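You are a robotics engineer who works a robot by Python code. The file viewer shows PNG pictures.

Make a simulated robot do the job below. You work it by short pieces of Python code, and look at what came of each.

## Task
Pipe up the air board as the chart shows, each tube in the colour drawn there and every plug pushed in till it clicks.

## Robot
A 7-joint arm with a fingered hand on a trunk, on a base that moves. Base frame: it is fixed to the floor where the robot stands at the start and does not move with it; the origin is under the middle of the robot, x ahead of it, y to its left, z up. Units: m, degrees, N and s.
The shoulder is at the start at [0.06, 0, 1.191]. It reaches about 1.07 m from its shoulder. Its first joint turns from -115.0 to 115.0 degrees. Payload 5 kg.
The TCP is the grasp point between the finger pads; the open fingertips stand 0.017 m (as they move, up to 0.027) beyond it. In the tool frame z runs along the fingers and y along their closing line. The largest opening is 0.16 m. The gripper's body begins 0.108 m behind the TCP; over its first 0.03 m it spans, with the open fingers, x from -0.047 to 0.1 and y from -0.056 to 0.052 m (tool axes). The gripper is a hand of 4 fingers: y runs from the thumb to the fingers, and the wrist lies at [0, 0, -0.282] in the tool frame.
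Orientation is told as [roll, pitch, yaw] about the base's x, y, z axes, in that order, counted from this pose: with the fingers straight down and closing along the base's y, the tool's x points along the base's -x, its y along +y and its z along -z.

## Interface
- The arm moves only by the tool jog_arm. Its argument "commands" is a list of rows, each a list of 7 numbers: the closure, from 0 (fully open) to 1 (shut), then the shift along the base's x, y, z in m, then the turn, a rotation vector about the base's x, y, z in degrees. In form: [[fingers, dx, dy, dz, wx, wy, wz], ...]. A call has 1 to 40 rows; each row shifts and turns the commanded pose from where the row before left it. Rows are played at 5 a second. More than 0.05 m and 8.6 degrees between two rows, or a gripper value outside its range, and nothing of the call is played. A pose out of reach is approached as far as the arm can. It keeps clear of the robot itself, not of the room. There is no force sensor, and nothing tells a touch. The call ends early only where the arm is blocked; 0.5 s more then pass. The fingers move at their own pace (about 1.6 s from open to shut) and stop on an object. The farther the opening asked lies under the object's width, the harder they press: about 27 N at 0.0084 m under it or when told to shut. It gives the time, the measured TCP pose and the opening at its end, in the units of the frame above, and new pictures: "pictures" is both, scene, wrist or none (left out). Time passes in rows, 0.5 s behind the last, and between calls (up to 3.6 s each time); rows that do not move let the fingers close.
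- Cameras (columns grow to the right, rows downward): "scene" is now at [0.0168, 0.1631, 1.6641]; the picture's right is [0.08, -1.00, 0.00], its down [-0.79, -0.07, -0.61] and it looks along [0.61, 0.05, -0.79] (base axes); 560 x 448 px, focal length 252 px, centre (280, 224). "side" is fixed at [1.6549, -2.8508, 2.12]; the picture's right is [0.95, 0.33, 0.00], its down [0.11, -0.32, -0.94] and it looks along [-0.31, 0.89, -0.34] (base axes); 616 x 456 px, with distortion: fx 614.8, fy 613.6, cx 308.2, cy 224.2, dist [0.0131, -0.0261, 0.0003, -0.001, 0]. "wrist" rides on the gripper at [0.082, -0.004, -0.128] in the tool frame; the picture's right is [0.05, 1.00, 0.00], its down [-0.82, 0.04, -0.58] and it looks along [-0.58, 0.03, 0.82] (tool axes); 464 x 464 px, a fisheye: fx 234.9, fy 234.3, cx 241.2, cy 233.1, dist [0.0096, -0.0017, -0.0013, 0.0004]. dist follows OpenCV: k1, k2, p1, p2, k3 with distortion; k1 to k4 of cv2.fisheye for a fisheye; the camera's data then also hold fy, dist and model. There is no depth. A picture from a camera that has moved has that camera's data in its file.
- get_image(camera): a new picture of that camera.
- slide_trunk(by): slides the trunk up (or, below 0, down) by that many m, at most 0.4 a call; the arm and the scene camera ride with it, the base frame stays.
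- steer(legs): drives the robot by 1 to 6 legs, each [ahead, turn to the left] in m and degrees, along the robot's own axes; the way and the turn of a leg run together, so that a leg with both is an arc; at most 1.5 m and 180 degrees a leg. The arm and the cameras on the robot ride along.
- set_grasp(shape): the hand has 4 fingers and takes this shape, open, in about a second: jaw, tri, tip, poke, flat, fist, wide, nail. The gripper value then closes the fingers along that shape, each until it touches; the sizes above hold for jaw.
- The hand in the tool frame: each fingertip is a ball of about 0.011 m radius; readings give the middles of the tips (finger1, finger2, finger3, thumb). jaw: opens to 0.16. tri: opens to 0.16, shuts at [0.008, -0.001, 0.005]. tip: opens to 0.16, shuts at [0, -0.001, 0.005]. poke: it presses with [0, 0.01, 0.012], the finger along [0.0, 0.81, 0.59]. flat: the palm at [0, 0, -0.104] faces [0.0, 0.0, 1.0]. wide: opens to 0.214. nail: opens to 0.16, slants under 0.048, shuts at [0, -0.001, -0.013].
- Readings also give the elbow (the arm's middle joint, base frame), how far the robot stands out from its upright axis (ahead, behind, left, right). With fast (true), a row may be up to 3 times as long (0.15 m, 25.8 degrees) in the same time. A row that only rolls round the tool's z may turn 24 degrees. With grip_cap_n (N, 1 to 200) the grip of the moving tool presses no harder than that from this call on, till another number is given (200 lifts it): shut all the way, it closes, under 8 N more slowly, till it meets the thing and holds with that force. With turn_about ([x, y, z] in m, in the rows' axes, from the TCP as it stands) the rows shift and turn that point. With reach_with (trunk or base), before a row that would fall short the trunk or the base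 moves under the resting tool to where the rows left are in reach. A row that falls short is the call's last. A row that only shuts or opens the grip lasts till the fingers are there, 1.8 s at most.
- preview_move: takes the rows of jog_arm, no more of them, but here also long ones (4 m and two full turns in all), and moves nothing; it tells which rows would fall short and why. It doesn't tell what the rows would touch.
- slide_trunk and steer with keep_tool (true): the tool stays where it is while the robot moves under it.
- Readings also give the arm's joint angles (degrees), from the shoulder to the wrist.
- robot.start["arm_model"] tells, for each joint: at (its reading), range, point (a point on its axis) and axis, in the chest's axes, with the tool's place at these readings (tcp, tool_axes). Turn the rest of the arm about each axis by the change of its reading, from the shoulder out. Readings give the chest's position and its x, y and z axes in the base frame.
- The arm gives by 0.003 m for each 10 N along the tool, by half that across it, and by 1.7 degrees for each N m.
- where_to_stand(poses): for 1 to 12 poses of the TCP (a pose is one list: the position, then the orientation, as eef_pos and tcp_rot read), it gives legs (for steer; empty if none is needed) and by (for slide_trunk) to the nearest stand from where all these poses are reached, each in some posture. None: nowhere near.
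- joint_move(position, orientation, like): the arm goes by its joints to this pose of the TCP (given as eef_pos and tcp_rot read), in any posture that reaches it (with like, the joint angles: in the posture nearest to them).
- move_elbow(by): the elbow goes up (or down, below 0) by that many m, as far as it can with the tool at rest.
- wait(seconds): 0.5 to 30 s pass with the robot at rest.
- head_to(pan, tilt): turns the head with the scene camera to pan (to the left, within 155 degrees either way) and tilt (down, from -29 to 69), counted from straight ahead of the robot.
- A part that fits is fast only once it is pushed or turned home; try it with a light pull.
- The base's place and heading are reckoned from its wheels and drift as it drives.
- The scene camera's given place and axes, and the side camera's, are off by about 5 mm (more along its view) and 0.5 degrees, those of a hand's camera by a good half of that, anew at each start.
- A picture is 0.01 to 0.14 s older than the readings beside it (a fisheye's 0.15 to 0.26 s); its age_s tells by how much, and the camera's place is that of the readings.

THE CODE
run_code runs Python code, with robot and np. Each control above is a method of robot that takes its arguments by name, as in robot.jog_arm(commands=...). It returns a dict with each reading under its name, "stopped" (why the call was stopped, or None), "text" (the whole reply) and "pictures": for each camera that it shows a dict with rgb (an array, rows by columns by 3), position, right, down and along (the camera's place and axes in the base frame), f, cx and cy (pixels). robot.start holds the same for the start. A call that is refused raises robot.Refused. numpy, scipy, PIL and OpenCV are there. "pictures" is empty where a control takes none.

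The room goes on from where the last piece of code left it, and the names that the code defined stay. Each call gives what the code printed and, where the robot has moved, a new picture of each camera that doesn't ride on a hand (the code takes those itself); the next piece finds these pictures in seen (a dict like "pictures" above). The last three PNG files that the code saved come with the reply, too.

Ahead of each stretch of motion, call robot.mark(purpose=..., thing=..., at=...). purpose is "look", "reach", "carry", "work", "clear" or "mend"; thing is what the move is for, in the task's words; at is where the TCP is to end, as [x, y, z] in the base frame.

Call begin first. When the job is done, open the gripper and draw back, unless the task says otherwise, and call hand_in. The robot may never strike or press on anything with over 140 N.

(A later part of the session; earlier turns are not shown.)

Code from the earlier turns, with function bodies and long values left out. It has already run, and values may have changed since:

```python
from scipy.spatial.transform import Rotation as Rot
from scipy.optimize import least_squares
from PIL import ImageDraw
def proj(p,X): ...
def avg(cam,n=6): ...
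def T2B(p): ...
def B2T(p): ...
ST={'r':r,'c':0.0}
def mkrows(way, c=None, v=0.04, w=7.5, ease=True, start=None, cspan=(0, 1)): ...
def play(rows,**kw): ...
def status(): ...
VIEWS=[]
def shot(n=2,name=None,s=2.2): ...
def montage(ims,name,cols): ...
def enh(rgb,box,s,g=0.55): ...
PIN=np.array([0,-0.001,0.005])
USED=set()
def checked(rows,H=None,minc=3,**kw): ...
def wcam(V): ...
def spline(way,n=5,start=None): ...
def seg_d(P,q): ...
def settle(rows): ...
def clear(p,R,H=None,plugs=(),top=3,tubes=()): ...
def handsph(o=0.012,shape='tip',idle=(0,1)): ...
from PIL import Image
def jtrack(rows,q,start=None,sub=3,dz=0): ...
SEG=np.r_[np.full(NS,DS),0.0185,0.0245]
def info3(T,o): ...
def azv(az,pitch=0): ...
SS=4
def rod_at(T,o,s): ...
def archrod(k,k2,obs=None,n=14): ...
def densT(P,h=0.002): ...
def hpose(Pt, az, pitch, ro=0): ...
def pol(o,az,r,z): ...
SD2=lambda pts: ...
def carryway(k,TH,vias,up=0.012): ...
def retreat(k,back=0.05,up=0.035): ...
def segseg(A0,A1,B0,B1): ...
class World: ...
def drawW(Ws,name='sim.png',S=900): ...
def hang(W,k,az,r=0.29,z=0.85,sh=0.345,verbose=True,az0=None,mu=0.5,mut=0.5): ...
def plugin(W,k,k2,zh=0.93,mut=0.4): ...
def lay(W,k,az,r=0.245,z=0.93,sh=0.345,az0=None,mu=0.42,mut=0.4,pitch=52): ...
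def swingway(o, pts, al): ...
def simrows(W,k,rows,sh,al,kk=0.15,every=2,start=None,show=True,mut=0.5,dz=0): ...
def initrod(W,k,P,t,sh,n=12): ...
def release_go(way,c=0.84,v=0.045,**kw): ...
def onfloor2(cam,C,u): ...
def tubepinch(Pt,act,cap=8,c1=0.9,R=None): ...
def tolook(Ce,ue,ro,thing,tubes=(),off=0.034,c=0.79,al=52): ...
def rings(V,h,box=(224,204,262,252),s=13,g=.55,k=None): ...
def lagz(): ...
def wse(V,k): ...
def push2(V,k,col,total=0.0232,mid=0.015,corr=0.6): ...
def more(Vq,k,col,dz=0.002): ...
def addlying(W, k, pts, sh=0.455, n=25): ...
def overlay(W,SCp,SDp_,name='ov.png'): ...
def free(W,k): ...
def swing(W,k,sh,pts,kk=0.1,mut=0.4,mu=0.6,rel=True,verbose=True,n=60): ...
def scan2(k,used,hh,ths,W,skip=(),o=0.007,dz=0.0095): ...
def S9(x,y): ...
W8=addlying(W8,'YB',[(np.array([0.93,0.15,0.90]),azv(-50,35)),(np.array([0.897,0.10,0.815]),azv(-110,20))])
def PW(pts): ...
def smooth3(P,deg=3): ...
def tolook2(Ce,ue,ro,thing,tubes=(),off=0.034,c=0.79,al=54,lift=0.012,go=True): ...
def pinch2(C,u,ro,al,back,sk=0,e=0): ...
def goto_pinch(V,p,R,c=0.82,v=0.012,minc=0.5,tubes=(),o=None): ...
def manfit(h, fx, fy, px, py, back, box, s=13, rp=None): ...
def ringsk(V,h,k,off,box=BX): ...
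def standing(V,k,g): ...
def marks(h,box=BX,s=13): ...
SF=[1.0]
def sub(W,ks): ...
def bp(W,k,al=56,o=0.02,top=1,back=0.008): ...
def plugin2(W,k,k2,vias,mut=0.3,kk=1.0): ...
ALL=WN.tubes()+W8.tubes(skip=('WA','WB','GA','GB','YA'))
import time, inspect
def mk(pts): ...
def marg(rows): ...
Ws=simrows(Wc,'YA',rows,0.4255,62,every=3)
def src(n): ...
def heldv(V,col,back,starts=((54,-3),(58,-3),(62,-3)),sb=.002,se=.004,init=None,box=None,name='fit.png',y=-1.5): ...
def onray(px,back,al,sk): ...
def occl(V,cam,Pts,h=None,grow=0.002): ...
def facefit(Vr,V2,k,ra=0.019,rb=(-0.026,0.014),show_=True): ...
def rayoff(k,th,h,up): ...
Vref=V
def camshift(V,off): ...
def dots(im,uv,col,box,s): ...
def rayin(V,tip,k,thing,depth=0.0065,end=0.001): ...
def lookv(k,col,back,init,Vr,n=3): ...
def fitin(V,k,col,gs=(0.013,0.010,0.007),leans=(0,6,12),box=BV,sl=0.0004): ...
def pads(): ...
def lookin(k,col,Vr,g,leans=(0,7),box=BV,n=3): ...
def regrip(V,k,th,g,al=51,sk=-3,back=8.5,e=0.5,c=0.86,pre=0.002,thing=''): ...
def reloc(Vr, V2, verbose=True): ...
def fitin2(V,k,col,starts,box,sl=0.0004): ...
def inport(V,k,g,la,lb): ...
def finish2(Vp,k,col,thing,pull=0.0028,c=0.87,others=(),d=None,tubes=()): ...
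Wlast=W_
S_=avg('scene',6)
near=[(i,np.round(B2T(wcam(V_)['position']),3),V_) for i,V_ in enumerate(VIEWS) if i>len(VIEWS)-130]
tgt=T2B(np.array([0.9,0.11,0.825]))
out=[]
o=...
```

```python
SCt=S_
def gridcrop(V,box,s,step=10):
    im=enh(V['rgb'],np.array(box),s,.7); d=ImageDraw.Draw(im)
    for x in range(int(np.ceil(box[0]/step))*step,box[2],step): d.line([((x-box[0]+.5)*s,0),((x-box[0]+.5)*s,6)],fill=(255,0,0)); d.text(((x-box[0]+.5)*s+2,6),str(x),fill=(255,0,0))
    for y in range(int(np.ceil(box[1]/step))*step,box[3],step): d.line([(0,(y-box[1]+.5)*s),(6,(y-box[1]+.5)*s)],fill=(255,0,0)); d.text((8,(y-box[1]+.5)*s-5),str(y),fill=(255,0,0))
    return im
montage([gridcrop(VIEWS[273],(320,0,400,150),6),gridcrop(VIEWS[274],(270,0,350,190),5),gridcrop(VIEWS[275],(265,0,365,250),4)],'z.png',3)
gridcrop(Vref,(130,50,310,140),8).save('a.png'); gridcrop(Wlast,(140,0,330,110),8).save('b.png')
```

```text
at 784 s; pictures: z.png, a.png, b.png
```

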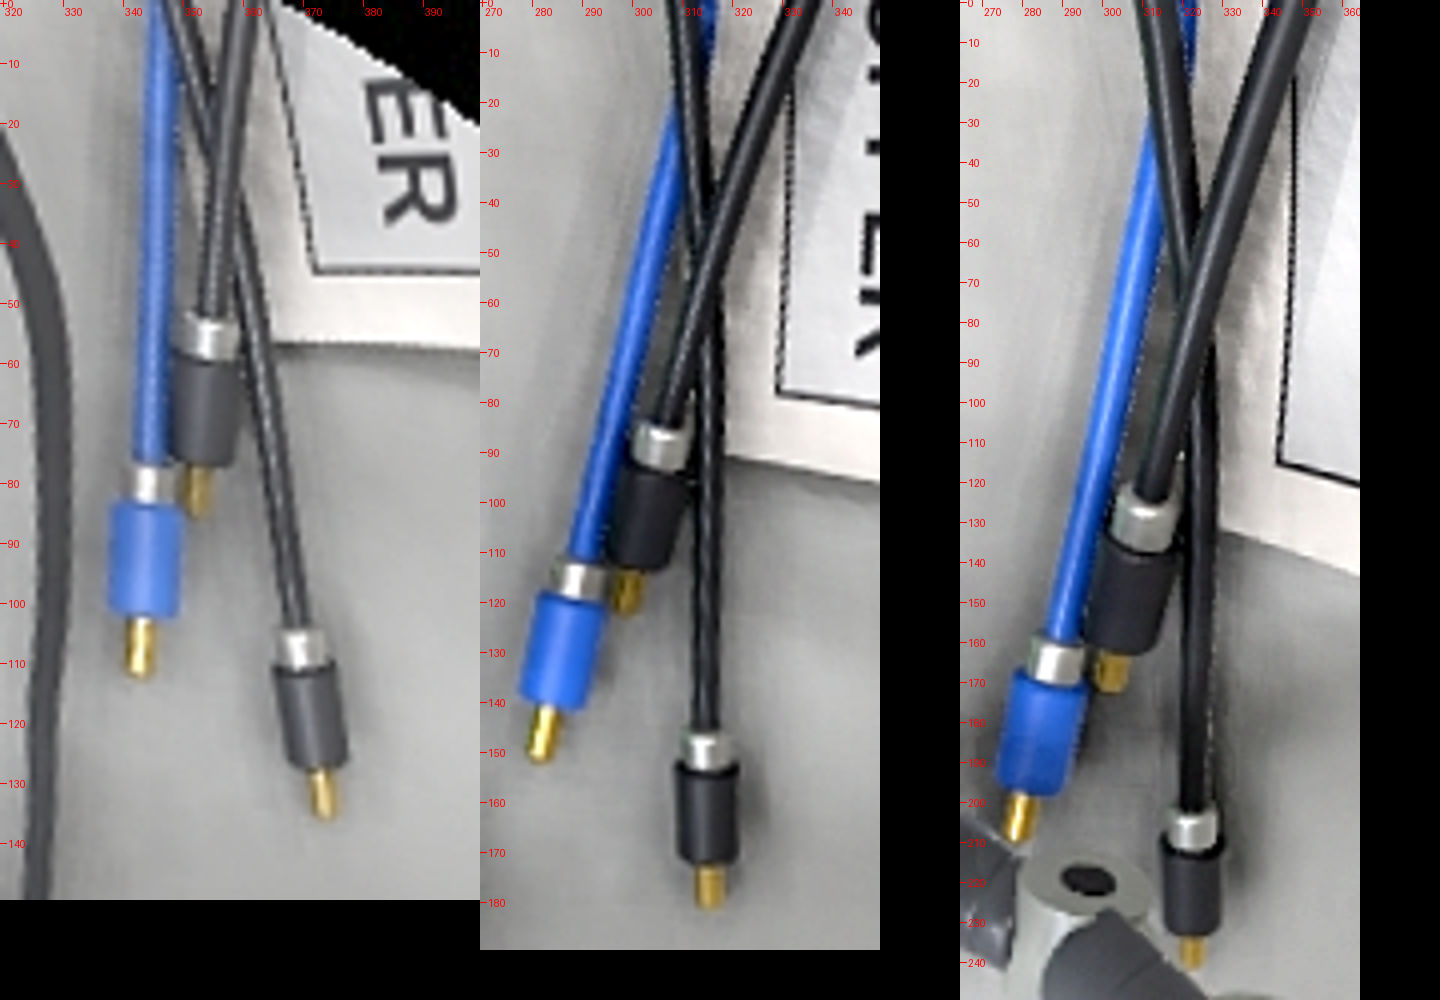

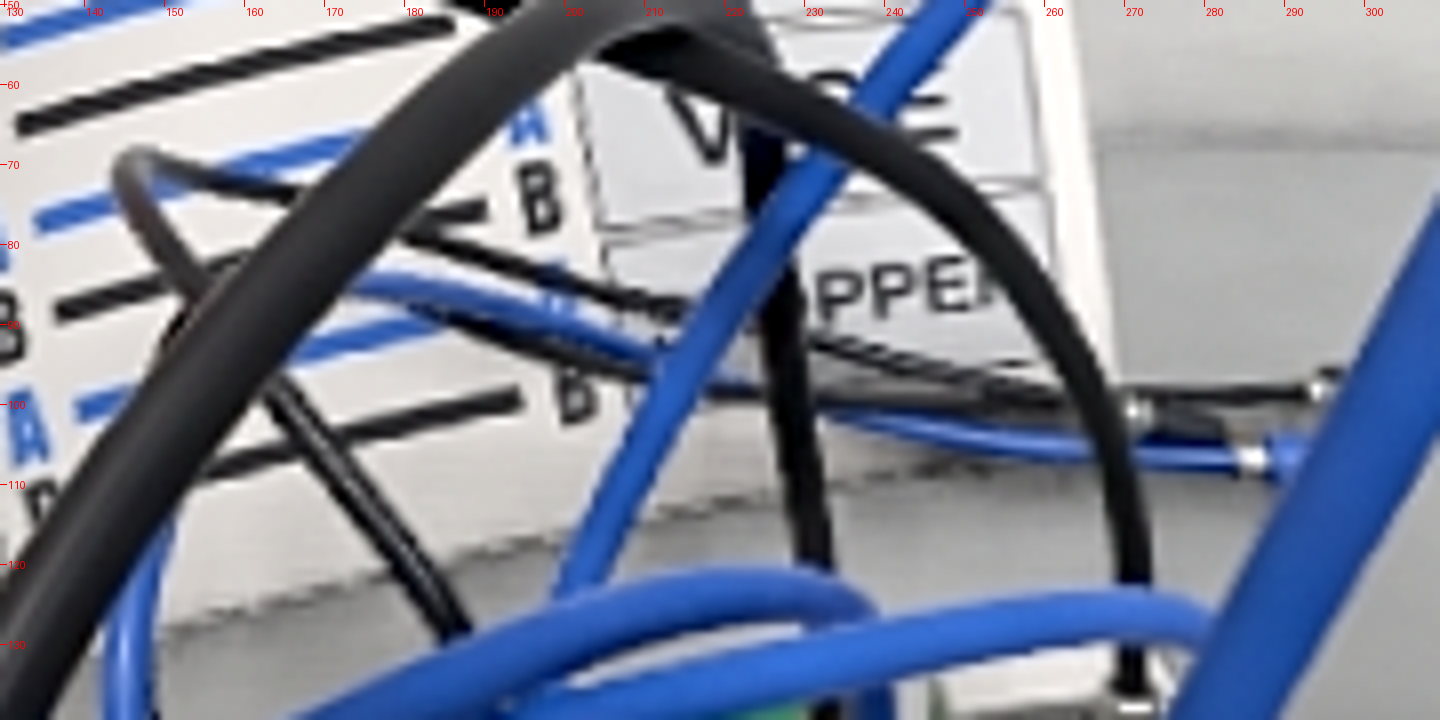

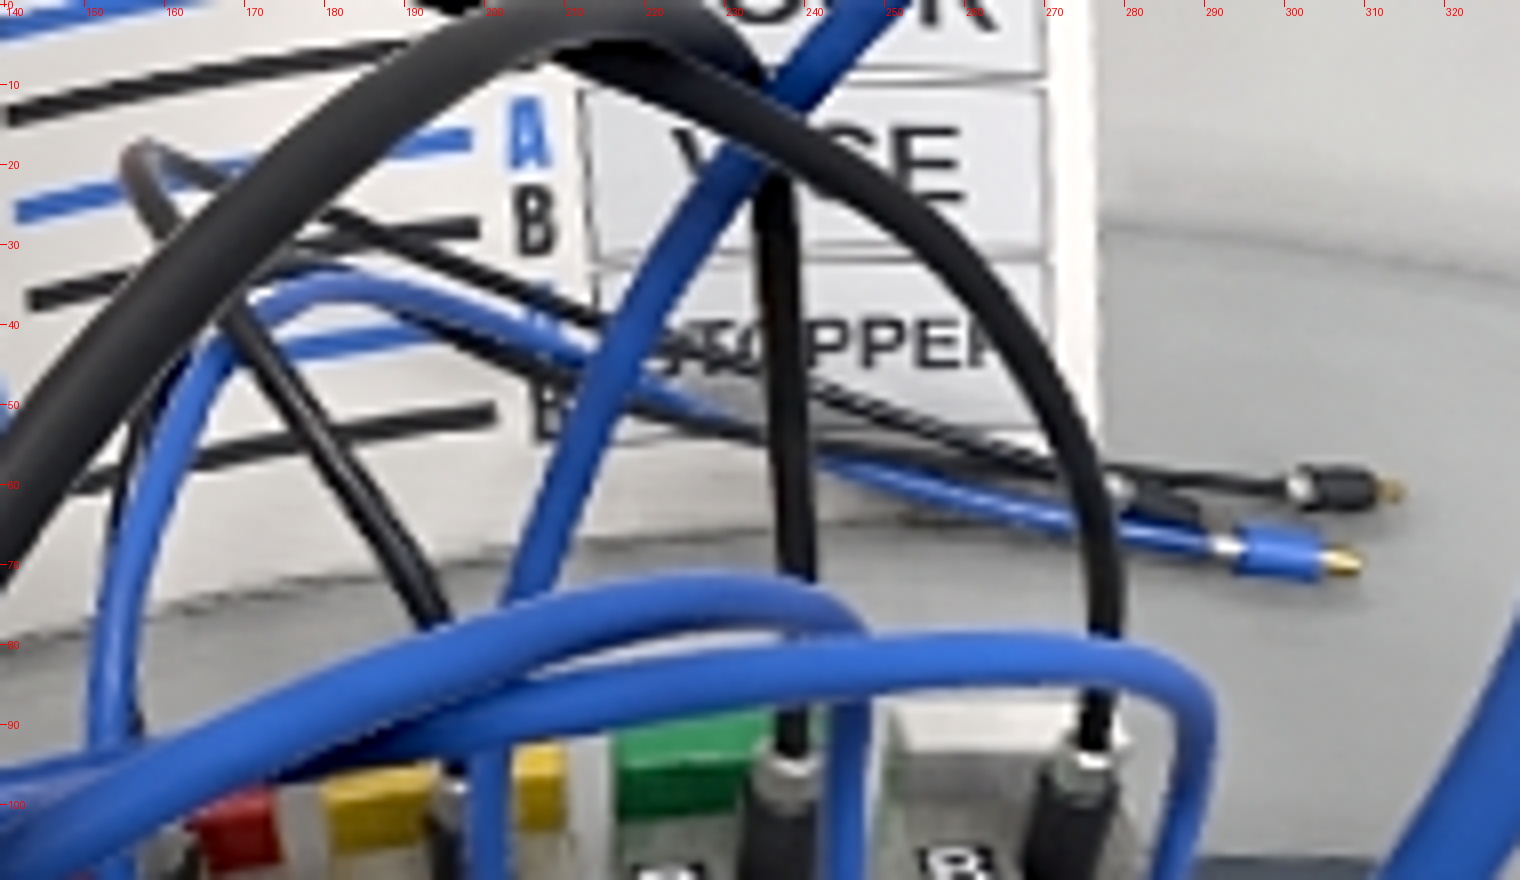

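```python
def cv_(pts,x0,y0,s,ox=0): return np.array([[x0+(x-ox)/s-.5,y0+y/s-.5] for x,y in pts])
cams={'a':wcam(VIEWS[273]),'b':wcam(VIEWS[274]),'c':wcam(VIEWS[275]),'r':Vref['cam'],'w':Wlast['cam'],'s':S_}
cvv={'a':(320,0,6,0),'b':(270,0,5,480),'c':(265,0,4,960),'r':(130,50,8,0),'w':(140,0,8,0),'s':(190,190,6,0)}
OB={'YB':{'a':[(238,0),(228,100),(218,220),(210,310)],'b':[(808,0),(760,120),(712,250),(668,420)],'c':[(1292,0),(1245,140),(1200,300),(1152,490)],
 'r':[(455,635),(370,510),(285,395),(180,270),(128,185),(145,158),(270,192),(420,238),(560,283),(680,312),(830,348),(1000,385),(1080,400)],
 'w':[(435,615),(350,490),(245,345),(160,225),(135,165),(150,148),(210,178),(340,218),(470,268),(590,318),(720,360),(850,402),(1000,445),(1060,462)],
 's':[(440,375),(410,290),(395,220),(410,185),(445,177),(520,195),(600,222),(665,247)]},
'RA':{'a':[(162,0),(160,150),(155,320),(150,460)],'b':[(708,10),(672,150),(625,350),(585,555)],'c':[(1185,10),(1150,170),(1105,400),(1062,630)],
 'r':[(128,700),(140,560),(370,283),(470,298),(620,342),(720,382),(880,425),(1050,448),(1225,458)],'w':[(112,720),(128,560),(175,430),(225,345),(280,300),(345,285),(440,303),(560,345),(690,402),(850,468),(1020,510),(1200,543)],
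 's':[(372,370),(385,310),(415,260),(460,232),(520,228),(600,243),(680,262)]},
'RB':{'a':[(175,20),(205,120),(248,280),(272,450),(295,620)],'b':[(678,0),(695,130),(711,330),(709,550),(705,725)],'c':[(1152,0),(1175,150),(1202,380),(1198,600),(1192,810)],
 'r':[(175,335),(400,305),(500,340),(620,372),(730,390),(880,398),(1180,396),(1300,392)],'w':[(122,520),(150,410),(300,268),(420,322),(520,368),(650,412),(760,440),(900,458),(1150,478),(1280,487)],'s':[(420,245),(480,238),(600,238),(730,238)]}}
TIP={'YB':{'a':(197,518),'b':(622,612),'c':(1108,688)},'RA':{'a':(139,678),'b':(537,763),'c':(1015,838),'w':(1360,565)},'RB':{'a':(327,820),'b':(711,908),'c':(1191,965),'w':(1405,492)}}
LY={}
for k in OB:
    X0=W8.X(k); n=len(X0); seg=np.linalg.norm(np.diff(X0,axis=0),axis=1)
    def res(x):
        X=np.vstack([X0[:1],x.reshape(-1,3)]); r=[]; XB=T2B(X)
        for v,pts in OB[k].items(): r+=list(seg_d(proj(cams[v],XB),cv_(pts,*cvv[v]))/(1.0 if v!='s' else 1.2))
        for v,pt in TIP[k].items(): r+=list((proj(cams[v],XB[-1])-cv_([pt],*cvv[v])[0])/1.0)
        D=np.diff(X,axis=0); r+=list((np.linalg.norm(D,axis=1)-seg)/.0005); U=np.vstack([[0,0,1],D/np.linalg.norm(D,axis=1)[:,None]]); K=np.diff(U,axis=0); r+=list((np.diff(K,axis=0)/.03).ravel()); r+=list((K/.4).ravel()); r+=list(K[-1]/.01)
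        return np.array(r)
    s=least_squares(res,X0[1:].ravel(),loss='soft_l1',x_scale=.002,max_nfev=60); LY[k]=np.vstack([X0[:1],s.x.reshape(-1,3)]); print(k,round(s.cost,1)); print(np.round(LY[k][8:],3).tolist())
```

```text
YB 47.3
[[0.839, 0.311, 0.945], [0.858, 0.306, 0.933], [0.873, 0.297, 0.92], [0.886, 0.284, 0.906], [0.896, 0.269, 0.892], [0.903, 0.252, 0.879], [0.906, 0.233, 0.867], [0.908, 0.212, 0.857], [0.907, 0.192, 0.848], [0.905, 0.17, 0.84], [0.903, 0.149, 0.833], [0.902, 0.127, 0.827], [0.901, 0.105, 0.82], [0.901, 0.087, 0.816], [0.9, 0.064, 0.809]]
RA 44.3
[[0.819, 0.28, 0.92], [0.837, 0.271, 0.909], [0.853, 0.261, 0.897], [0.866, 0.249, 0.883], [0.878, 0.235, 0.869], [0.886, 0.219, 0.856], [0.892, 0.201, 0.843], [0.895, 0.182, 0.832], [0.896, 0.161, 0.823], [0.896, 0.14, 0.816], [0.894, 0.117, 0.811], [0.893, 0.095, 0.809], [0.891, 0.072, 0.807], [0.89, 0.054, 0.807], [0.888, 0.029, 0.806]]
RB 44.9
[[0.842, 0.272, 0.903], [0.853, 0.259, 0.888], [0.863, 0.245, 0.873], [0.871, 0.228, 0.86], [0.879, 0.21, 0.849], [0.886, 0.19, 0.84], [0.893, 0.17, 0.833], [0.899, 0.149, 0.827], [0.904, 0.127, 0.822], [0.909, 0.105, 0.818], [0.913, 0.084, 0.814], [0.918, 0.061, 0.811], [0.923, 0.039, 0.808], [0.927, 0.022, 0.807], [0.933, -0.002, 0.804]]
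at 784 s; pictures: none, as the robot has not moved
```

```python
print([m for m in dir(World) if not m.startswith('__')])
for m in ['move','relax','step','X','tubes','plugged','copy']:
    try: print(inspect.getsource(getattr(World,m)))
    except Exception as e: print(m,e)
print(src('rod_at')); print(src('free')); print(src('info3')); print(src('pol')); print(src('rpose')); print(SEG,SS if np.size(SS)<40 else '',SF)
```

```text
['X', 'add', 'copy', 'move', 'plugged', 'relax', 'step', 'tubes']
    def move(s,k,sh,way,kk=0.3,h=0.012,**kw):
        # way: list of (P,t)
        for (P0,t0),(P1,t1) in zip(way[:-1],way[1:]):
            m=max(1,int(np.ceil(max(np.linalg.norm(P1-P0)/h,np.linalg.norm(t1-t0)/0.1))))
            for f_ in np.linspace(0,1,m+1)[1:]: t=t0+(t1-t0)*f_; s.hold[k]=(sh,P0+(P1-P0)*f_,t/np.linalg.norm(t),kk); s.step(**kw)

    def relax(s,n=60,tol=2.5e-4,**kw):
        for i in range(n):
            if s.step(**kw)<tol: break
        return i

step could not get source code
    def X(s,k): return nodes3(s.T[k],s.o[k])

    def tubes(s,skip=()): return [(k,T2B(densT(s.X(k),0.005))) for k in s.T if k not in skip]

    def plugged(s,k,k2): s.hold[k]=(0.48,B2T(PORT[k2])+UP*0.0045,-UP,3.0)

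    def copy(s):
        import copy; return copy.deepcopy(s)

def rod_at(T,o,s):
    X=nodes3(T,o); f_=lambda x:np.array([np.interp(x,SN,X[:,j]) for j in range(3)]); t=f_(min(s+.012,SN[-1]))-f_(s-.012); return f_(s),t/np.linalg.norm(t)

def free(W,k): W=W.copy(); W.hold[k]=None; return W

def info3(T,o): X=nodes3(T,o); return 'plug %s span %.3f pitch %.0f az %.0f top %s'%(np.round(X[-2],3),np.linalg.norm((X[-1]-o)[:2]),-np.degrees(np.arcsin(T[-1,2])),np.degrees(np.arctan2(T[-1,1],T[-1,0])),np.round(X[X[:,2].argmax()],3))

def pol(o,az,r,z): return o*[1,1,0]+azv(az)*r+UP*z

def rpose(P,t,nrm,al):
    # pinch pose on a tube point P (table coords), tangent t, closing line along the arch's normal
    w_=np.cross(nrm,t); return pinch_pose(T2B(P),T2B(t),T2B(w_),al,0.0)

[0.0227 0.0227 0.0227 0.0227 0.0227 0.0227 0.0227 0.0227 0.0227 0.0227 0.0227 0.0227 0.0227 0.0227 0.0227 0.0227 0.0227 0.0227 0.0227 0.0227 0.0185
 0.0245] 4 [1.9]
at 784 s; pictures: none, as the robot has not moved
```

```python
WD=Ws.copy(); WD.plugged('YA','doA'); WD.relax(mut=0.4,visc=3.0,n=25,it=80)
for k in ('YB','RA','RB'):
    D=np.diff(LY[k],axis=0); WD.T[k]=D/np.linalg.norm(D,axis=1)[:,None]; WD.o[k]=W8.o[k]; WD.hold[k]=None
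print(np.round(WD.X('YA')[::2],3).tolist())
TBall=WD.tubes(); o=WD.o['YB']
def tpose_(P,t,al,ro=0):
    # tube along t at P; al>0: camera on the tail side, al<0: camera on the plug side
    az=np.degrees(np.arctan2(t[1],t[0])); pit=-np.degrees(np.arcsin(t[2]))
    p,R=hpose(P,az,pit+abs(al),0)
    if al<0: R=R@np.diag([-1.,-1,1])
    R=Rot.from_rotvec(T2B(t)*np.radians(ro)).as_matrix()@R; return T2B(P)-R@PIN,R
for sh in (0.16,0.18,0.2,0.22,0.24,0.26,0.28,0.30):
    P,t=rod_at(WD.T['YB'],o,sh); out=[]
    for sg in (1,-1):
        best=max(((clear(*tpose_(P,t,sg*al,ro),handsph(0.02),top=1,plugs=USED,tubes=WD.tubes(skip=('YB',)))[0],al,ro) for al in (45,60,75,90) for ro in (-20,-10,0,10,20)),key=lambda x:x[0][0]); out.append(best)
    print(sh,np.round(P,3),'az %.0f pitch %.0f'%(np.degrees(np.arctan2(t[1],t[0])),-np.degrees(np.arcsin(t[2]))),out)
```

```text
[[0.671, 0.266, 0.886], [0.675, 0.26, 0.931], [0.68, 0.246, 0.974], [0.677, 0.229, 1.016], [0.655, 0.213, 1.052], [0.613, 0.204, 1.066], [0.573, 0.207, 1.047], [0.554, 0.218, 1.008], [0.556, 0.23, 0.964], [0.566, 0.238, 0.92], [0.57, 0.24, 0.875], [0.571, 0.241, 0.832]]
Traceback (most recent call last):
  File "code556", line 5, in <module>
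    TBall=WD.tubes(); o=WD.o['YB']
  File "code383", line 62, in tubes
    def tubes(s,skip=()): return [(k,T2B(densT(s.X(k),0.005))) for k in s.T if k not in skip]
                                               ~~~^^^
  File "code383", line 11, in X
    def X(s,k): return nodes3(s.T[k],s.o[k])
                       ~~~~~~^^^^^^^^^^^^^^^
  File "code346", line 13, in nodes3
    def nodes3(T,o): return np.r_[[o],o+np.cumsum(np.r_[T,T[-1:],T[-1:]]*SEG[:,None],0)]
                                                  ~~~~~~~~~~~~~~~~~~~~~~^~~~~~~~~~~~
ValueError: operands could not be broadcast together with shapes (24,3) (22,1)
at 784 s; pictures: none, as the robot has not moved
```

```python
for k in ('YB','RA','RB'): WD.T[k]=WD.T[k][:20]
o=WD.o['YB']
def tpose_(P,t,al,ro=0):
    # tube along t at P; al>0: camera on the tail side, al<0: camera on the plug side
    az=np.degrees(np.arctan2(t[1],t[0])); pit=-np.degrees(np.arcsin(t[2]))
    p,R=hpose(P,az,pit+abs(al),0)
    if al<0: R=R@np.diag([-1.,-1,1])
    R=Rot.from_rotvec(T2B(t)*np.radians(ro)).as_matrix()@R; return T2B(P)-R@PIN,R
TO=WD.tubes(skip=('YB',))
for sh in (0.16,0.18,0.2,0.22,0.24,0.26,0.28,0.30,0.32):
    P,t=rod_at(WD.T['YB'],o,sh); out=[]
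    for sg in (1,-1):
        best=max(((clear(*tpose_(P,t,sg*al,ro),handsph(0.02),top=1,plugs=USED,tubes=TO)[0],al,ro) for al in (45,60,75,90) for ro in (-20,-10,0,10,20)),key=lambda x:x[0][0]); out.append(best)
    print(sh,np.round(P,3),'az %.0f pitch %.0f'%(np.degrees(np.arctan2(t[1],t[0])),-np.degrees(np.arcsin(t[2]))),out)
```

```text
0.16 [0.819 0.313 0.954] az -0 pitch 18 [((16.9, 'RB', 'thn'), 90, -20), ((16.7, 'RB', 'f2n'), 45, -20)]
0.18 [0.838 0.311 0.946] az -10 pitch 27 [((18.2, 'RB', 'th0'), 45, -20), ((17.5, 'RB', 'f2n'), 45, -20)]
0.2 [0.854 0.307 0.936] az -20 pitch 34 [((16.9, 'RB', 'thn'), 45, -20), ((16.7, 'RB', 'f2n'), 45, -20)]
0.22 [0.869 0.3   0.924] az -33 pitch 37 [((4.1, 'RB', 'th0'), 45, 20), ((15.1, 'RA', 'f2n'), 45, -20)]
0.24 [0.881 0.29  0.912] az -45 pitch 38 [((-18.0, 'chart', 'f30'), 45, 20), ((11.0, 'RA', 'f2n'), 45, -20)]
0.26 [0.891 0.278 0.9  ] az -56 pitch 38 [((-34.3, 'chart', 'f30'), 45, 20), ((7.3, 'RA', 'f2n'), 45, -20)]
0.28 [0.898 0.264 0.888] az -67 pitch 36 [((-43.8, 'chart', 'f30'), 45, 20), ((-0.0, 'chart', 'thk2'), 45, -10)]
0.3 [0.904 0.248 0.877] az -76 pitch 33 [((-53.7, 'chart', 'f30'), 60, 20), ((-6.7, 'RA', 'f20'), 60, 0)]
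0.32 [0.907 0.231 0.866] az -83 pitch 29 [((-60.0, 'chart', 'f30'), 75, 20), ((-10.4, 'RA', 'f20'), 60, 20)]
at 784 s; pictures: none, as the robot has not moved
```

```python
t0=time.time(); sh=0.205; P,t=rod_at(WD.T['YB'],o,sh); print(np.round(P,3),np.round(t,2))
WS_=sub(WD,['YB','RA','RB','GB','WB']); outs=[]
for pts in ([(5,0.135,1.005,5,-30),(-30,0.13,1.02,0,-45),(-68,0.135,1.01,2,-72),(-72,0.165,0.96,18,-72),(-72,0.172,0.94,27,-72)],
            [(5,0.14,0.99,10,-30),(-30,0.145,0.995,5,-48),(-70,0.15,0.99,8,-78),(-74,0.172,0.945,24,-76)]):
    W1=WS_.copy(); way=[(P,t)]+[(pol(o,v[0],v[1],v[2]),azv(v[4],v[3])) for v in pts]
    for a_,b_ in zip(way[:-1],way[1:]):
        W1.move('YB',sh,[a_,b_],kk=0.1,visc=1.2,mu=0.6,mut=0.4,h=0.016,it=80); print('   ',info3(W1.T['YB'],o))
    W1.hold['YB']=None; W1.relax(visc=5.0,mu=0.6,mut=0.4,n=60,it=80); print('released',info3(W1.T['YB'],o),np.round(W1.X('YB')[-4],3)); print('RA',info3(W1.T['RA'],W1.o['RA'])); print('RB',info3(W1.T['RB'],W1.o['RB'])); outs.append(W1)
drawW(outs); print(time.time()-t0)
```

```text
[0.858 0.306 0.933] [ 0.76 -0.32 -0.57]
    plug [0.907 0.115 0.82 ] span 0.259 pitch 50 az -91 top [0.822 0.285 1.004]
    plug [0.909 0.104 0.825] span 0.259 pitch 77 az -124 top [0.821 0.202 1.02 ]
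    plug [0.902 0.089 0.822] span 0.267 pitch 59 az 25 top [0.76  0.142 1.01 ]
    plug [0.911 0.08  0.814] span 0.275 pitch 33 az 49 top [0.746 0.153 0.967]
    plug [0.925 0.078 0.808] span 0.289 pitch 14 az 44 top [0.741 0.168 0.953]
released plug [0.936 0.071 0.809] span 0.313 pitch 18 az 16 top [0.715 0.174 0.966] [0.898 0.06  0.822]
RA plug [0.894 0.049 0.809] span 0.366 pitch 17 az -88 top [0.759 0.285 0.964]
RB plug [0.938 0.009 0.809] span 0.404 pitch 15 az -75 top [0.771 0.273 0.957]
    plug [0.907 0.1   0.817] span 0.270 pitch 41 az -93 top [0.827 0.286 0.993]
    plug [0.914 0.082 0.822] span 0.272 pitch 59 az -147 top [0.835 0.195 0.996]
    plug [0.904 0.065 0.82 ] span 0.283 pitch 51 az 35 top [0.753 0.148 0.991]
    plug [0.917 0.057 0.81 ] span 0.298 pitch 21 az 39 top [0.738 0.167 0.955]
released plug [0.927 0.05  0.809] span 0.322 pitch 17 az 9 top [0.711 0.173 0.964] [0.888 0.044 0.821]
RA plug [0.894 0.048 0.81 ] span 0.366 pitch 19 az -88 top [0.758 0.284 0.965]
RB plug [0.937 0.008 0.809] span 0.405 pitch 15 az -75 top [0.771 0.273 0.958]
40.16701364517212
at 784 s; pictures: sim.png
```

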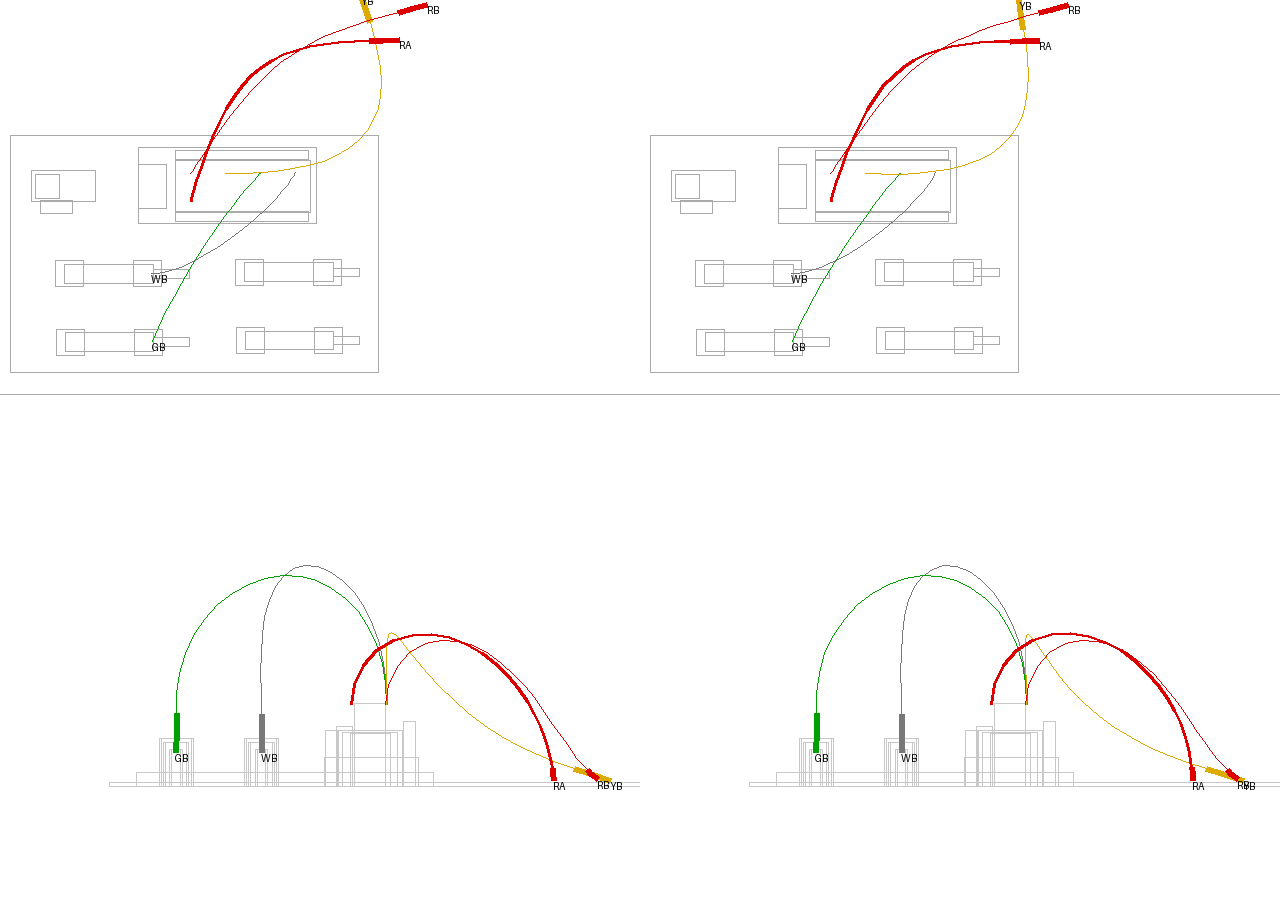

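```python
SCp=avg('scene',4); SDp=avg('side',6)
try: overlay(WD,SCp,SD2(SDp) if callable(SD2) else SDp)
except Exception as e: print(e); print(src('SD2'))
def wover(V,W,name='wo.png',s=2.2):
    I=Image.fromarray(V['rgb']).resize((int(464*s),)*2,Image.BICUBIC); d=ImageDraw.Draw(I); cam=wcam(V)
    for k_ in W.T:
        X=T2B(densT(W.X(k_),0.012)); c={'W':(255,255,255),'G':(0,255,0),'Y':(255,220,0),'R':(255,0,0)}[k_[0]]
        for q in (proj(cam,X)+.5)*s: d.ellipse([q[0]-2,q[1]-2,q[0]+2,q[1]+2],fill=c)
    I.save(name)
wover(Wlast,WD)
```

```text
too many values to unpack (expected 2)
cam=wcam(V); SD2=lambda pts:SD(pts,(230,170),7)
at 784 s; pictures: wo.png
```

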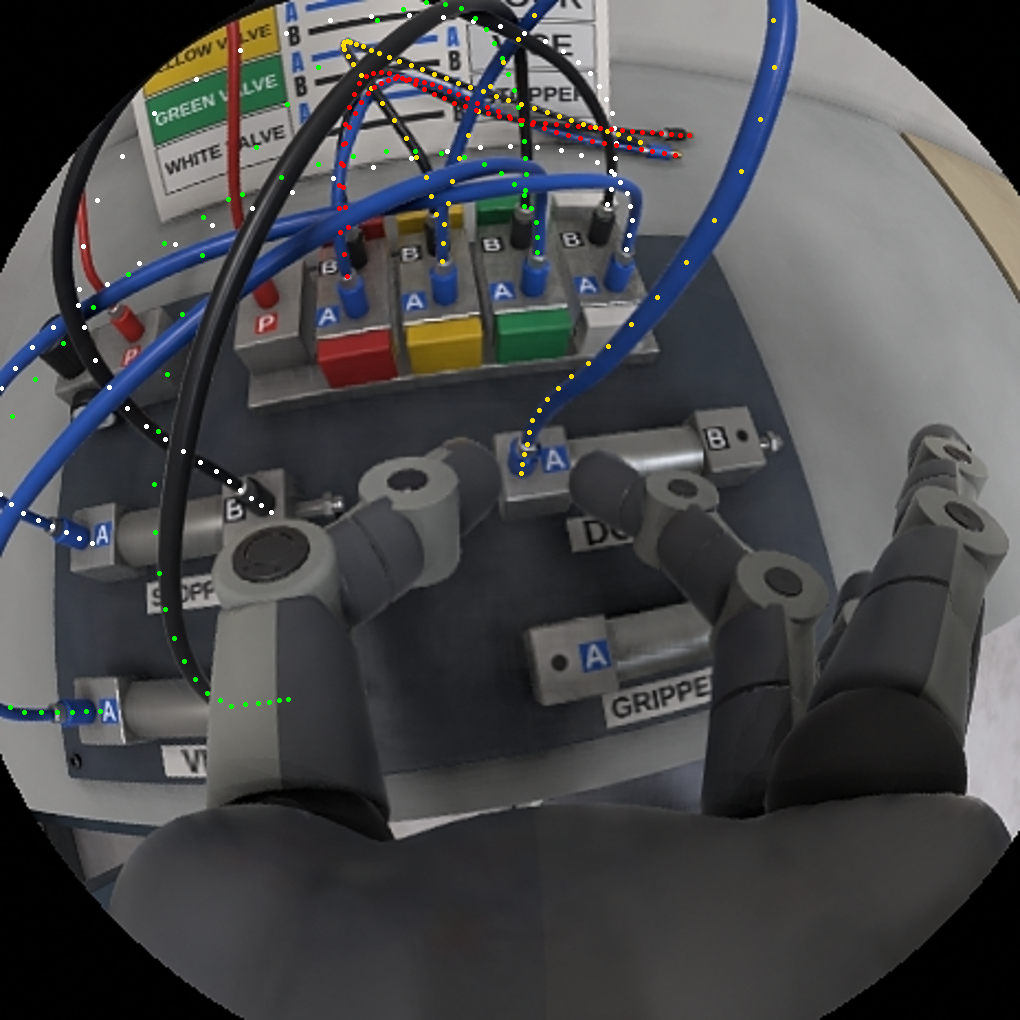

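```python
REDT=[t for t in ALL if t[0] not in WD.T]; print([t[0] for t in REDT]); TW=WD.tubes()+[t for t in REDT if t[0].lower().startswith(('p','red'))]
def evalway(pts,v=0.045,w=7.5,c=0.85,tubes=None,start=None,q=None,show=True):
    rows=settle(mkrows(spline(mk(pts),start=start),c=c,v=v,w=w,start=start,cspan=(0,.3))); tr=jtrack(rows,q or ST['r']['joint angles'],start=start); p,R=start or ST['cmd']
    Q=np.array([x for x,_,_ in tr]); J=np.array(robot.start['arm_model']['range']); cl=[]
    for i,row in enumerate(rows):
        p=p+row[1:4]; R=Rot.from_rotvec(np.radians(row[4:7])).as_matrix()@R; cl.append(clear(p,R,handsph(0.024),top=1,plugs=USED,tubes=tubes if tubes is not None else TW)[0])
        if show and i%3==0: print(i,np.round(B2T(p),3),np.round(Q[i]).astype(int).tolist(),'el %.2f'%tr[i][2][2],cl[-1])
    print('rows',len(rows),'margin',np.round(np.minimum(Q-J[:,0],J[:,1]-Q).min(0)).astype(int).tolist(),'min|q6| %.0f'%np.abs(Q[:,5]).min(),'err %.4f'%max(e for _,e,_ in tr),'end',np.round(Q[-1]).astype(int).tolist(),'clear',min(cl[1:]),'maxstep %.0f'%np.abs(np.diff(Q,axis=0)).max()); return rows
rA=evalway([(0.495,0.255,0.995,-196,136),(0.505,0.258,1.10,-205,120),(0.64,0.26,1.125,-218,102),(0.80,0.265,1.06,-230,94),(0.865,0.275,0.975,-233,92)])
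rB=evalway([(0.49,0.20,0.955,-196,132),(0.55,0.095,0.955,-200,110),(0.69,0.04,0.975,-208,95),(0.81,0.13,0.995,-222,90),(0.865,0.26,0.975,-233,92)])
```

```text
[]
0 [0.515 0.251 0.953] [-11, 88, 50, 126, 97, -133, 119] el 1.36 (17.2, 'GB', 'th2')
3 [0.49  0.258 1.078] [1, 77, 74, 134, 118, -127, 110] el 1.45 (72.6, 'YA', 'f2n')
6 [0.587 0.259 1.133] [17, 84, 91, 118, 127, -124, 87] el 1.41 (59.5, 'YA', 'f2n')
9 [0.719 0.261 1.111] [16, 94, 96, 92, 123, -123, 72] el 1.35 (25.4, 'YA', 'f30')
12 [0.826 0.268 1.035] [6, 102, 101, 62, 110, -116, 54] el 1.30 (29.1, 'YA', 'f30')
15 [0.864 0.275 0.98 ] [-2, 104, 103, 43, 103, -107, 41] el 1.29 (34.2, 'YB', 'thn')
rows 16 margin [94, 51, 44, 13, 37, 31, 51] min|q6| 107 err 0.0000 end [-2, 104, 103, 43, 103, -107, 41] clear (22.4, 'YA', 'f30') maxstep 12
0 [0.512 0.235 0.943] [-9, 89, 48, 128, 95, -133, 119] el 1.35 (29.4, 'GB', 'thk2')
3 [0.51  0.134 0.962] [26, 89, 58, 142, 83, -112, 89] el 1.36 (30.7, 'YA', 'thk2')
6 [0.613 0.052 0.965] [50, 89, 69, 127, 93, -90, 41] el 1.36 (78.7, 'YA', 'palm')
9 [0.738 0.059 0.99 ] [41, 90, 76, 99, 113, -91, 29] el 1.36 (102.5, 'WB', 'thk1')
12 [0.825 0.157 0.998] [21, 91, 78, 71, 121, -94, 33] el 1.36 (76.8, 'WB', 'f30')
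15 [0.864 0.26  0.98 ] [1, 94, 78, 46, 122, -94, 37] el 1.34 (39.3, 'YB', 'thn')
rows 17 margin [62, 61, 69, 5, 42, 31, 53] min|q6| 89 err 0.0001 end [1, 94, 78, 46, 122, -94, 37] clear (30.7, 'YA', 'thk2') maxstep 19
at 784 s; pictures: none, as the robot has not moved
```

```python
rB=evalway([(0.50,0.195,0.95,-196,131),(0.575,0.095,0.95,-200,107),(0.70,0.055,0.97,-210,94),(0.80,0.135,0.99,-224,90),(0.835,0.225,0.99,-233,90)],show=False)
if checked(rB,plugs=USED,tubes=TW,minc=10):
    robot.mark(purpose='reach',thing='black tube of the yellow valve',at=[float(x) for x in T2B(np.array([0.889,0.281,0.908]))]); play(rB); status(); robot.get_image(camera='wrist'); VA=shot(3,'w.png'); wover(VA,WD)
```

```text
rows 16 margin [65, 64, 70, 6, 41, 32, 55] min|q6| 89 err 0.0001 end [11, 91, 77, 62, 123, -93, 42] clear (21.2, 'YA', 'th2') maxstep 19
rows 16 clear ((21.2, 'YA', 'th2'), 4) every row is in reach
t 787.5 tcp [0.6814 0.5315 0.9955] T [0.8349 0.223  0.9955] rot [0.0, 0.0, 149.9] open 0.0222 | meas-cmd mm [ 1.2 -1.   0.5] deg [ 0.   0.  -0.1] q [8.0, 82.9, 62.4, 62.4, 133.8, -82.3, 35.7]
at 787 s; pictures: scene, side, w.png, wo.png
```

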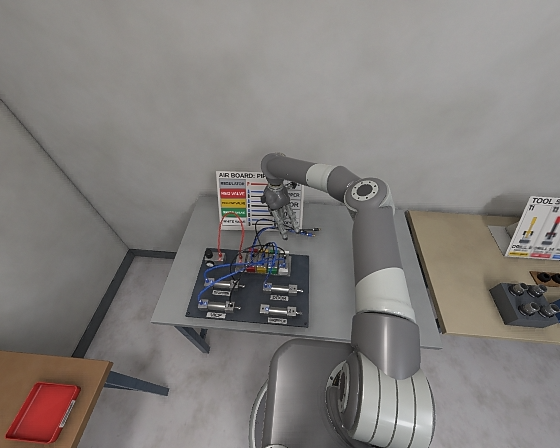

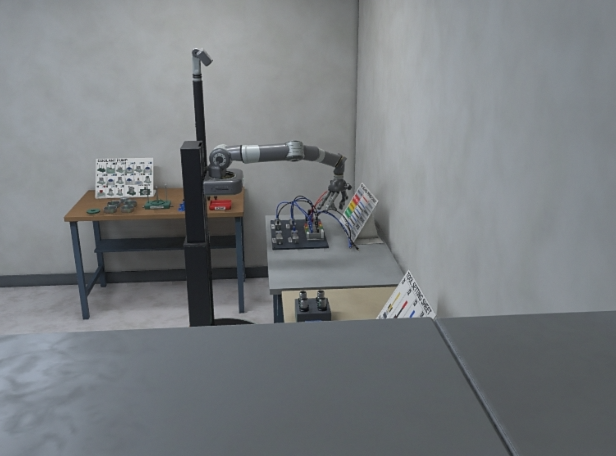

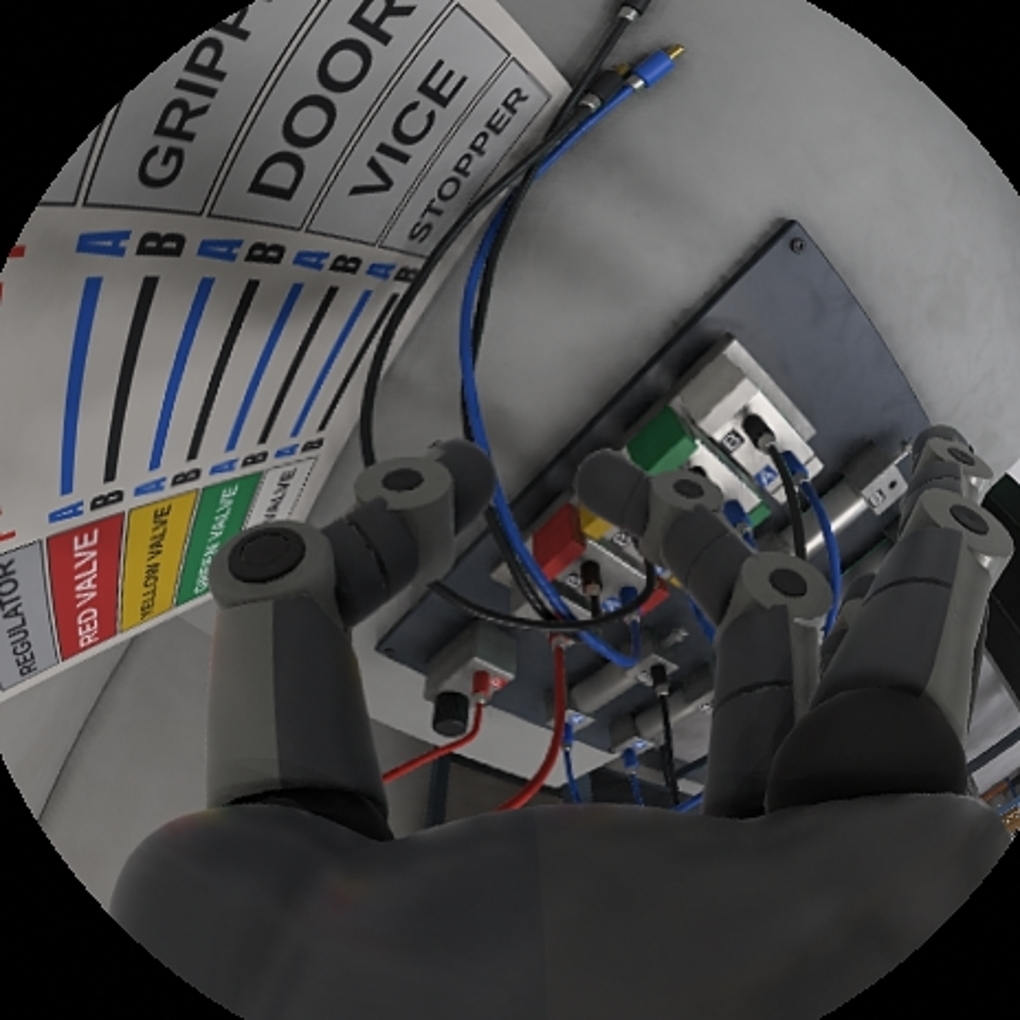

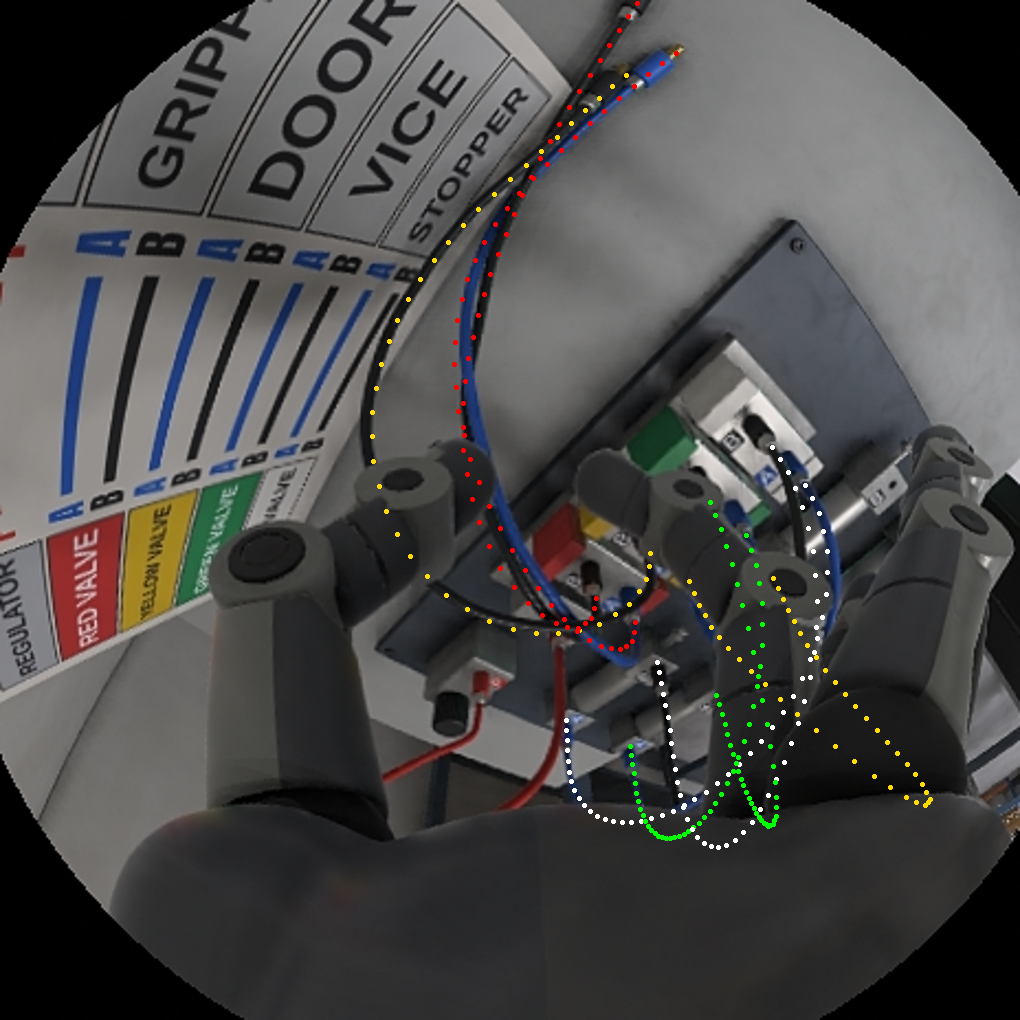

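```python
def fitlines(keys,X0s,sig={}):
    out={}
    for k in keys:
        X0=X0s[k]; seg=SEG
        def res(x):
            X=np.vstack([X0[:1],x.reshape(-1,3)]); r=[]; XB=T2B(X)
            for v,pts in OB[k].items(): r+=list(seg_d(proj(cams[v],XB),cv_(pts,*cvv[v]))/sig.get(v,1.0))
            for v,pt in TIP[k].items(): r+=list((proj(cams[v],XB[-1])-cv_([pt],*cvv[v])[0])/1.0)
            D=np.diff(X,axis=0); r+=list((np.linalg.norm(D,axis=1)-seg)/.0005); U=np.vstack([[0,0,1],D/np.linalg.norm(D,axis=1)[:,None]]); K=np.diff(U,axis=0); r+=list((np.diff(K,axis=0)/.04).ravel()); r+=list((K/.4).ravel()); r+=list(K[-1]/.01)
            return np.array(r)
        s=least_squares(res,X0[1:].ravel(),loss='soft_l1',x_scale=.002,max_nfev=40); out[k]=np.vstack([X0[:1],s.x.reshape(-1,3)]); print(k,round(s.cost,1),'max change %.1f mm'%(np.abs(out[k]-X0).max()*1e3))
    return out
cams['A']=wcam(VA); cvv['A']=(0,0,2.2,0)
OB['YB']['A']=[(585,112),(550,145),(500,185),(455,232),(420,275),(392,325),(373,375),(366,420),(368,455),(440,592),(480,614),(530,626),(580,624),(625,610),(648,585)]
OB['RA']['A']=[(630,90),(590,122),(555,158),(503,215),(478,260),(467,320),(468,375),(480,430),(505,515),(530,570),(560,612),(600,650),(630,660)]
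OB['RB']['A']=[(620,22),(580,85),(545,145),(520,195),(498,240),(485,300),(477,350),(467,420),(495,530),(520,580),(550,615)]
LY=fitlines(['YB','RA','RB'],LY,{'A':0.6,'s':1.5})
def setW(W,k,X): D=np.diff(X,axis=0); W.T[k]=(D/np.linalg.norm(D,axis=1)[:,None])[:20]
for k in LY: setW(WD,k,LY[k])
TO=[(k,T2B(densT(LY[k],0.004))) for k in ('RA','RB')]+WD.tubes(skip=('YB','RA','RB')); print(np.round(LY['YB'][8:16],4))
for sh in (0.24,0.255,0.27,0.285):
    P,t=rod_at(WD.T['YB'],o,sh); print(sh,np.round(P,3),'az %.0f pitch %.0f'%(np.degrees(np.arctan2(t[1],t[0])),-np.degrees(np.arcsin(t[2]))))
    for al in (45,60,75):
        print('   ',al,[(ro,clear(*tpose_(P,t,-al,ro),handsph(0.018),top=1,plugs=USED,tubes=TO)[0]) for ro in (-25,-15,-5,5)])
```

```text
YB 45.9 max change 3.0 mm
RA 43.0 max change 6.9 mm
RB 48.1 max change 4.5 mm
[[0.8418 0.3129 0.9449]
 [0.8605 0.3076 0.9332]
 [0.8764 0.2984 0.9197]
 [0.8892 0.2859 0.9057]
 [0.8986 0.2705 0.8918]
 [0.9049 0.253  0.8786]
 [0.9085 0.2339 0.8667]
 [0.9097 0.2138 0.8561]]
0.24 [0.884 0.292 0.912] az -46 pitch 38
    45 [(-25, (21.6, 'RB', 'f2n')), (-15, (20.2, 'RB', 'f2n')), (-5, (12.1, 'RA', 'f3k1')), (5, (3.8, 'RA', 'f31'))]
    60 [(-25, (-1.3, 'chart', 'cam')), (-15, (16.2, 'chart', 'cam')), (-5, (18.0, 'RB', 'f20')), (5, (9.2, 'RA', 'f3k1'))]
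    75 [(-25, (-30.2, 'chart', 'cam')), (-15, (-13.4, 'chart', 'cam')), (-5, (4.0, 'chart', 'cam')), (5, (14.6, 'RA', 'f20'))]
0.255 [0.891 0.283 0.903] az -54 pitch 38
    45 [(-25, (12.0, 'chart', 'thk2')), (-15, (13.8, 'RA', 'f3k1')), (-5, (5.0, 'RA', 'f3k1')), (5, (-3.6, 'RA', 'f31'))]
    60 [(-25, (-7.4, 'chart', 'cam')), (-15, (6.9, 'chart', 'thk2')), (-5, (10.6, 'RA', 'f3k1')), (5, (2.6, 'RA', 'f3k1'))]
    75 [(-25, (-33.0, 'chart', 'cam')), (-15, (-13.7, 'chart', 'cam')), (-5, (4.2, 'chart', 'thk2')), (5, (9.1, 'RA', 'f3k1'))]
0.27 [0.898 0.273 0.894] az -63 pitch 37
    45 [(-25, (-3.7, 'chart', 'thk2')), (-15, (1.8, 'chart', 'thk2')), (-5, (-2.0, 'RA', 'f31')), (5, (-10.7, 'RA', 'f31'))]
    60 [(-25, (-12.4, 'chart', 'thk2')), (-15, (-5.8, 'chart', 'thk2')), (-5, (2.3, 'chart', 'thk2')), (5, (-2.5, 'RA', 'f31'))]
    75 [(-25, (-30.8, 'chart', 'cam')), (-15, (-14.1, 'chart', 'thk2')), (-5, (-5.4, 'chart', 'thk2')), (5, (2.7, 'RA', 'f3k1'))]
0.285 [0.902 0.261 0.885] az -71 pitch 35
    45 [(-25, (-16.3, 'chart', 'thk2')), (-15, (-9.6, 'chart', 'thk2')), (-5, (-7.1, 'RA', 'f31')), (5, (-13.3, 'RA', 'f31'))]
    60 [(-25, (-23.2, 'chart', 'thk2')), (-15, (-15.3, 'chart', 'thk2')), (-5, (-6.0, 'chart', 'thk2')), (5, (-5.9, 'RA', 'f31'))]
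    75 [(-25, (-30.5, 'chart', 'thk2')), (-15, (-21.9, 'chart', 'thk2')), (-5, (-11.9, 'chart', 'thk2')), (5, (-0.8, 'chart', 'thk2'))]
at 787 s; pictures: none, as the robot has not moved
```

```python
t0=time.time(); sh=0.25; P,t=rod_at(WD.T['YB'],o,sh); print(np.round(P,3),np.round(t,2))
WS_=sub(WD,['YB','RA','RB','GB','WB']); outs=[]
for pts in ([(2,0.175,0.985,15,-52),(-18,0.17,1.045,-5,-55),(-48,0.17,1.05,-5,-66),(-78,0.175,1.035,0,-82),(-80,0.205,0.965,18,-82),(-80,0.218,0.925,28,-80)],):
    W1=WS_.copy(); way=[(P,t)]+[(pol(o,v[0],v[1],v[2]),azv(v[4],v[3])) for v in pts]
    for a_,b_ in zip(way[:-1],way[1:]):
        W1.move('YB',sh,[a_,b_],kk=0.1,visc=1.0,mu=0.6,mut=0.4,h=0.014,it=80); print('   ',info3(W1.T['YB'],o),'tip z %.3f'%W1.X('YB')[-1,2])
    W1.hold['YB']=None; W1.relax(visc=5.0,mu=0.6,mut=0.4,n=60,it=80); print('released',info3(W1.T['YB'],o),np.round(W1.X('YB')[-4],3)); print('RA',info3(W1.T['RA'],W1.o['RA'])); print('RB',info3(W1.T['RB'],W1.o['RB'])); outs.append(W1)
drawW(outs); print(time.time()-t0)
```

```text
[0.889 0.286 0.906] [ 0.49 -0.61 -0.62]
    plug [0.907 0.117 0.83 ] span 0.257 pitch 46 az -95 top [0.827 0.303 0.995] tip z 0.812
    plug [0.909 0.118 0.86 ] span 0.251 pitch 73 az -104 top [0.87  0.214 1.043] tip z 0.837
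    plug [0.912 0.062 0.874] span 0.295 pitch 72 az -25 top [0.822 0.141 1.048] tip z 0.851
    plug [ 0.828 -0.002  0.863] span 0.302 pitch 66 az -31 top [0.741 0.118 1.034] tip z 0.841
    plug [ 0.818 -0.074  0.82 ] span 0.371 pitch 50 az -37 top [0.734 0.132 0.977] tip z 0.801
    plug [ 0.839 -0.111  0.811] span 0.420 pitch 25 az -48 top [0.727 0.161 0.95 ] tip z 0.801
released plug [ 0.842 -0.111  0.809] span 0.424 pitch 16 az -64 top [0.728 0.192 0.955] [ 0.825 -0.075  0.82 ]
RA plug [0.897 0.048 0.809] span 0.368 pitch 19 az -87 top [0.759 0.284 0.964]
RB plug [0.936 0.008 0.809] span 0.404 pitch 15 az -75 top [0.77  0.273 0.958]
18.05011749267578
at 787 s; pictures: sim.png
```

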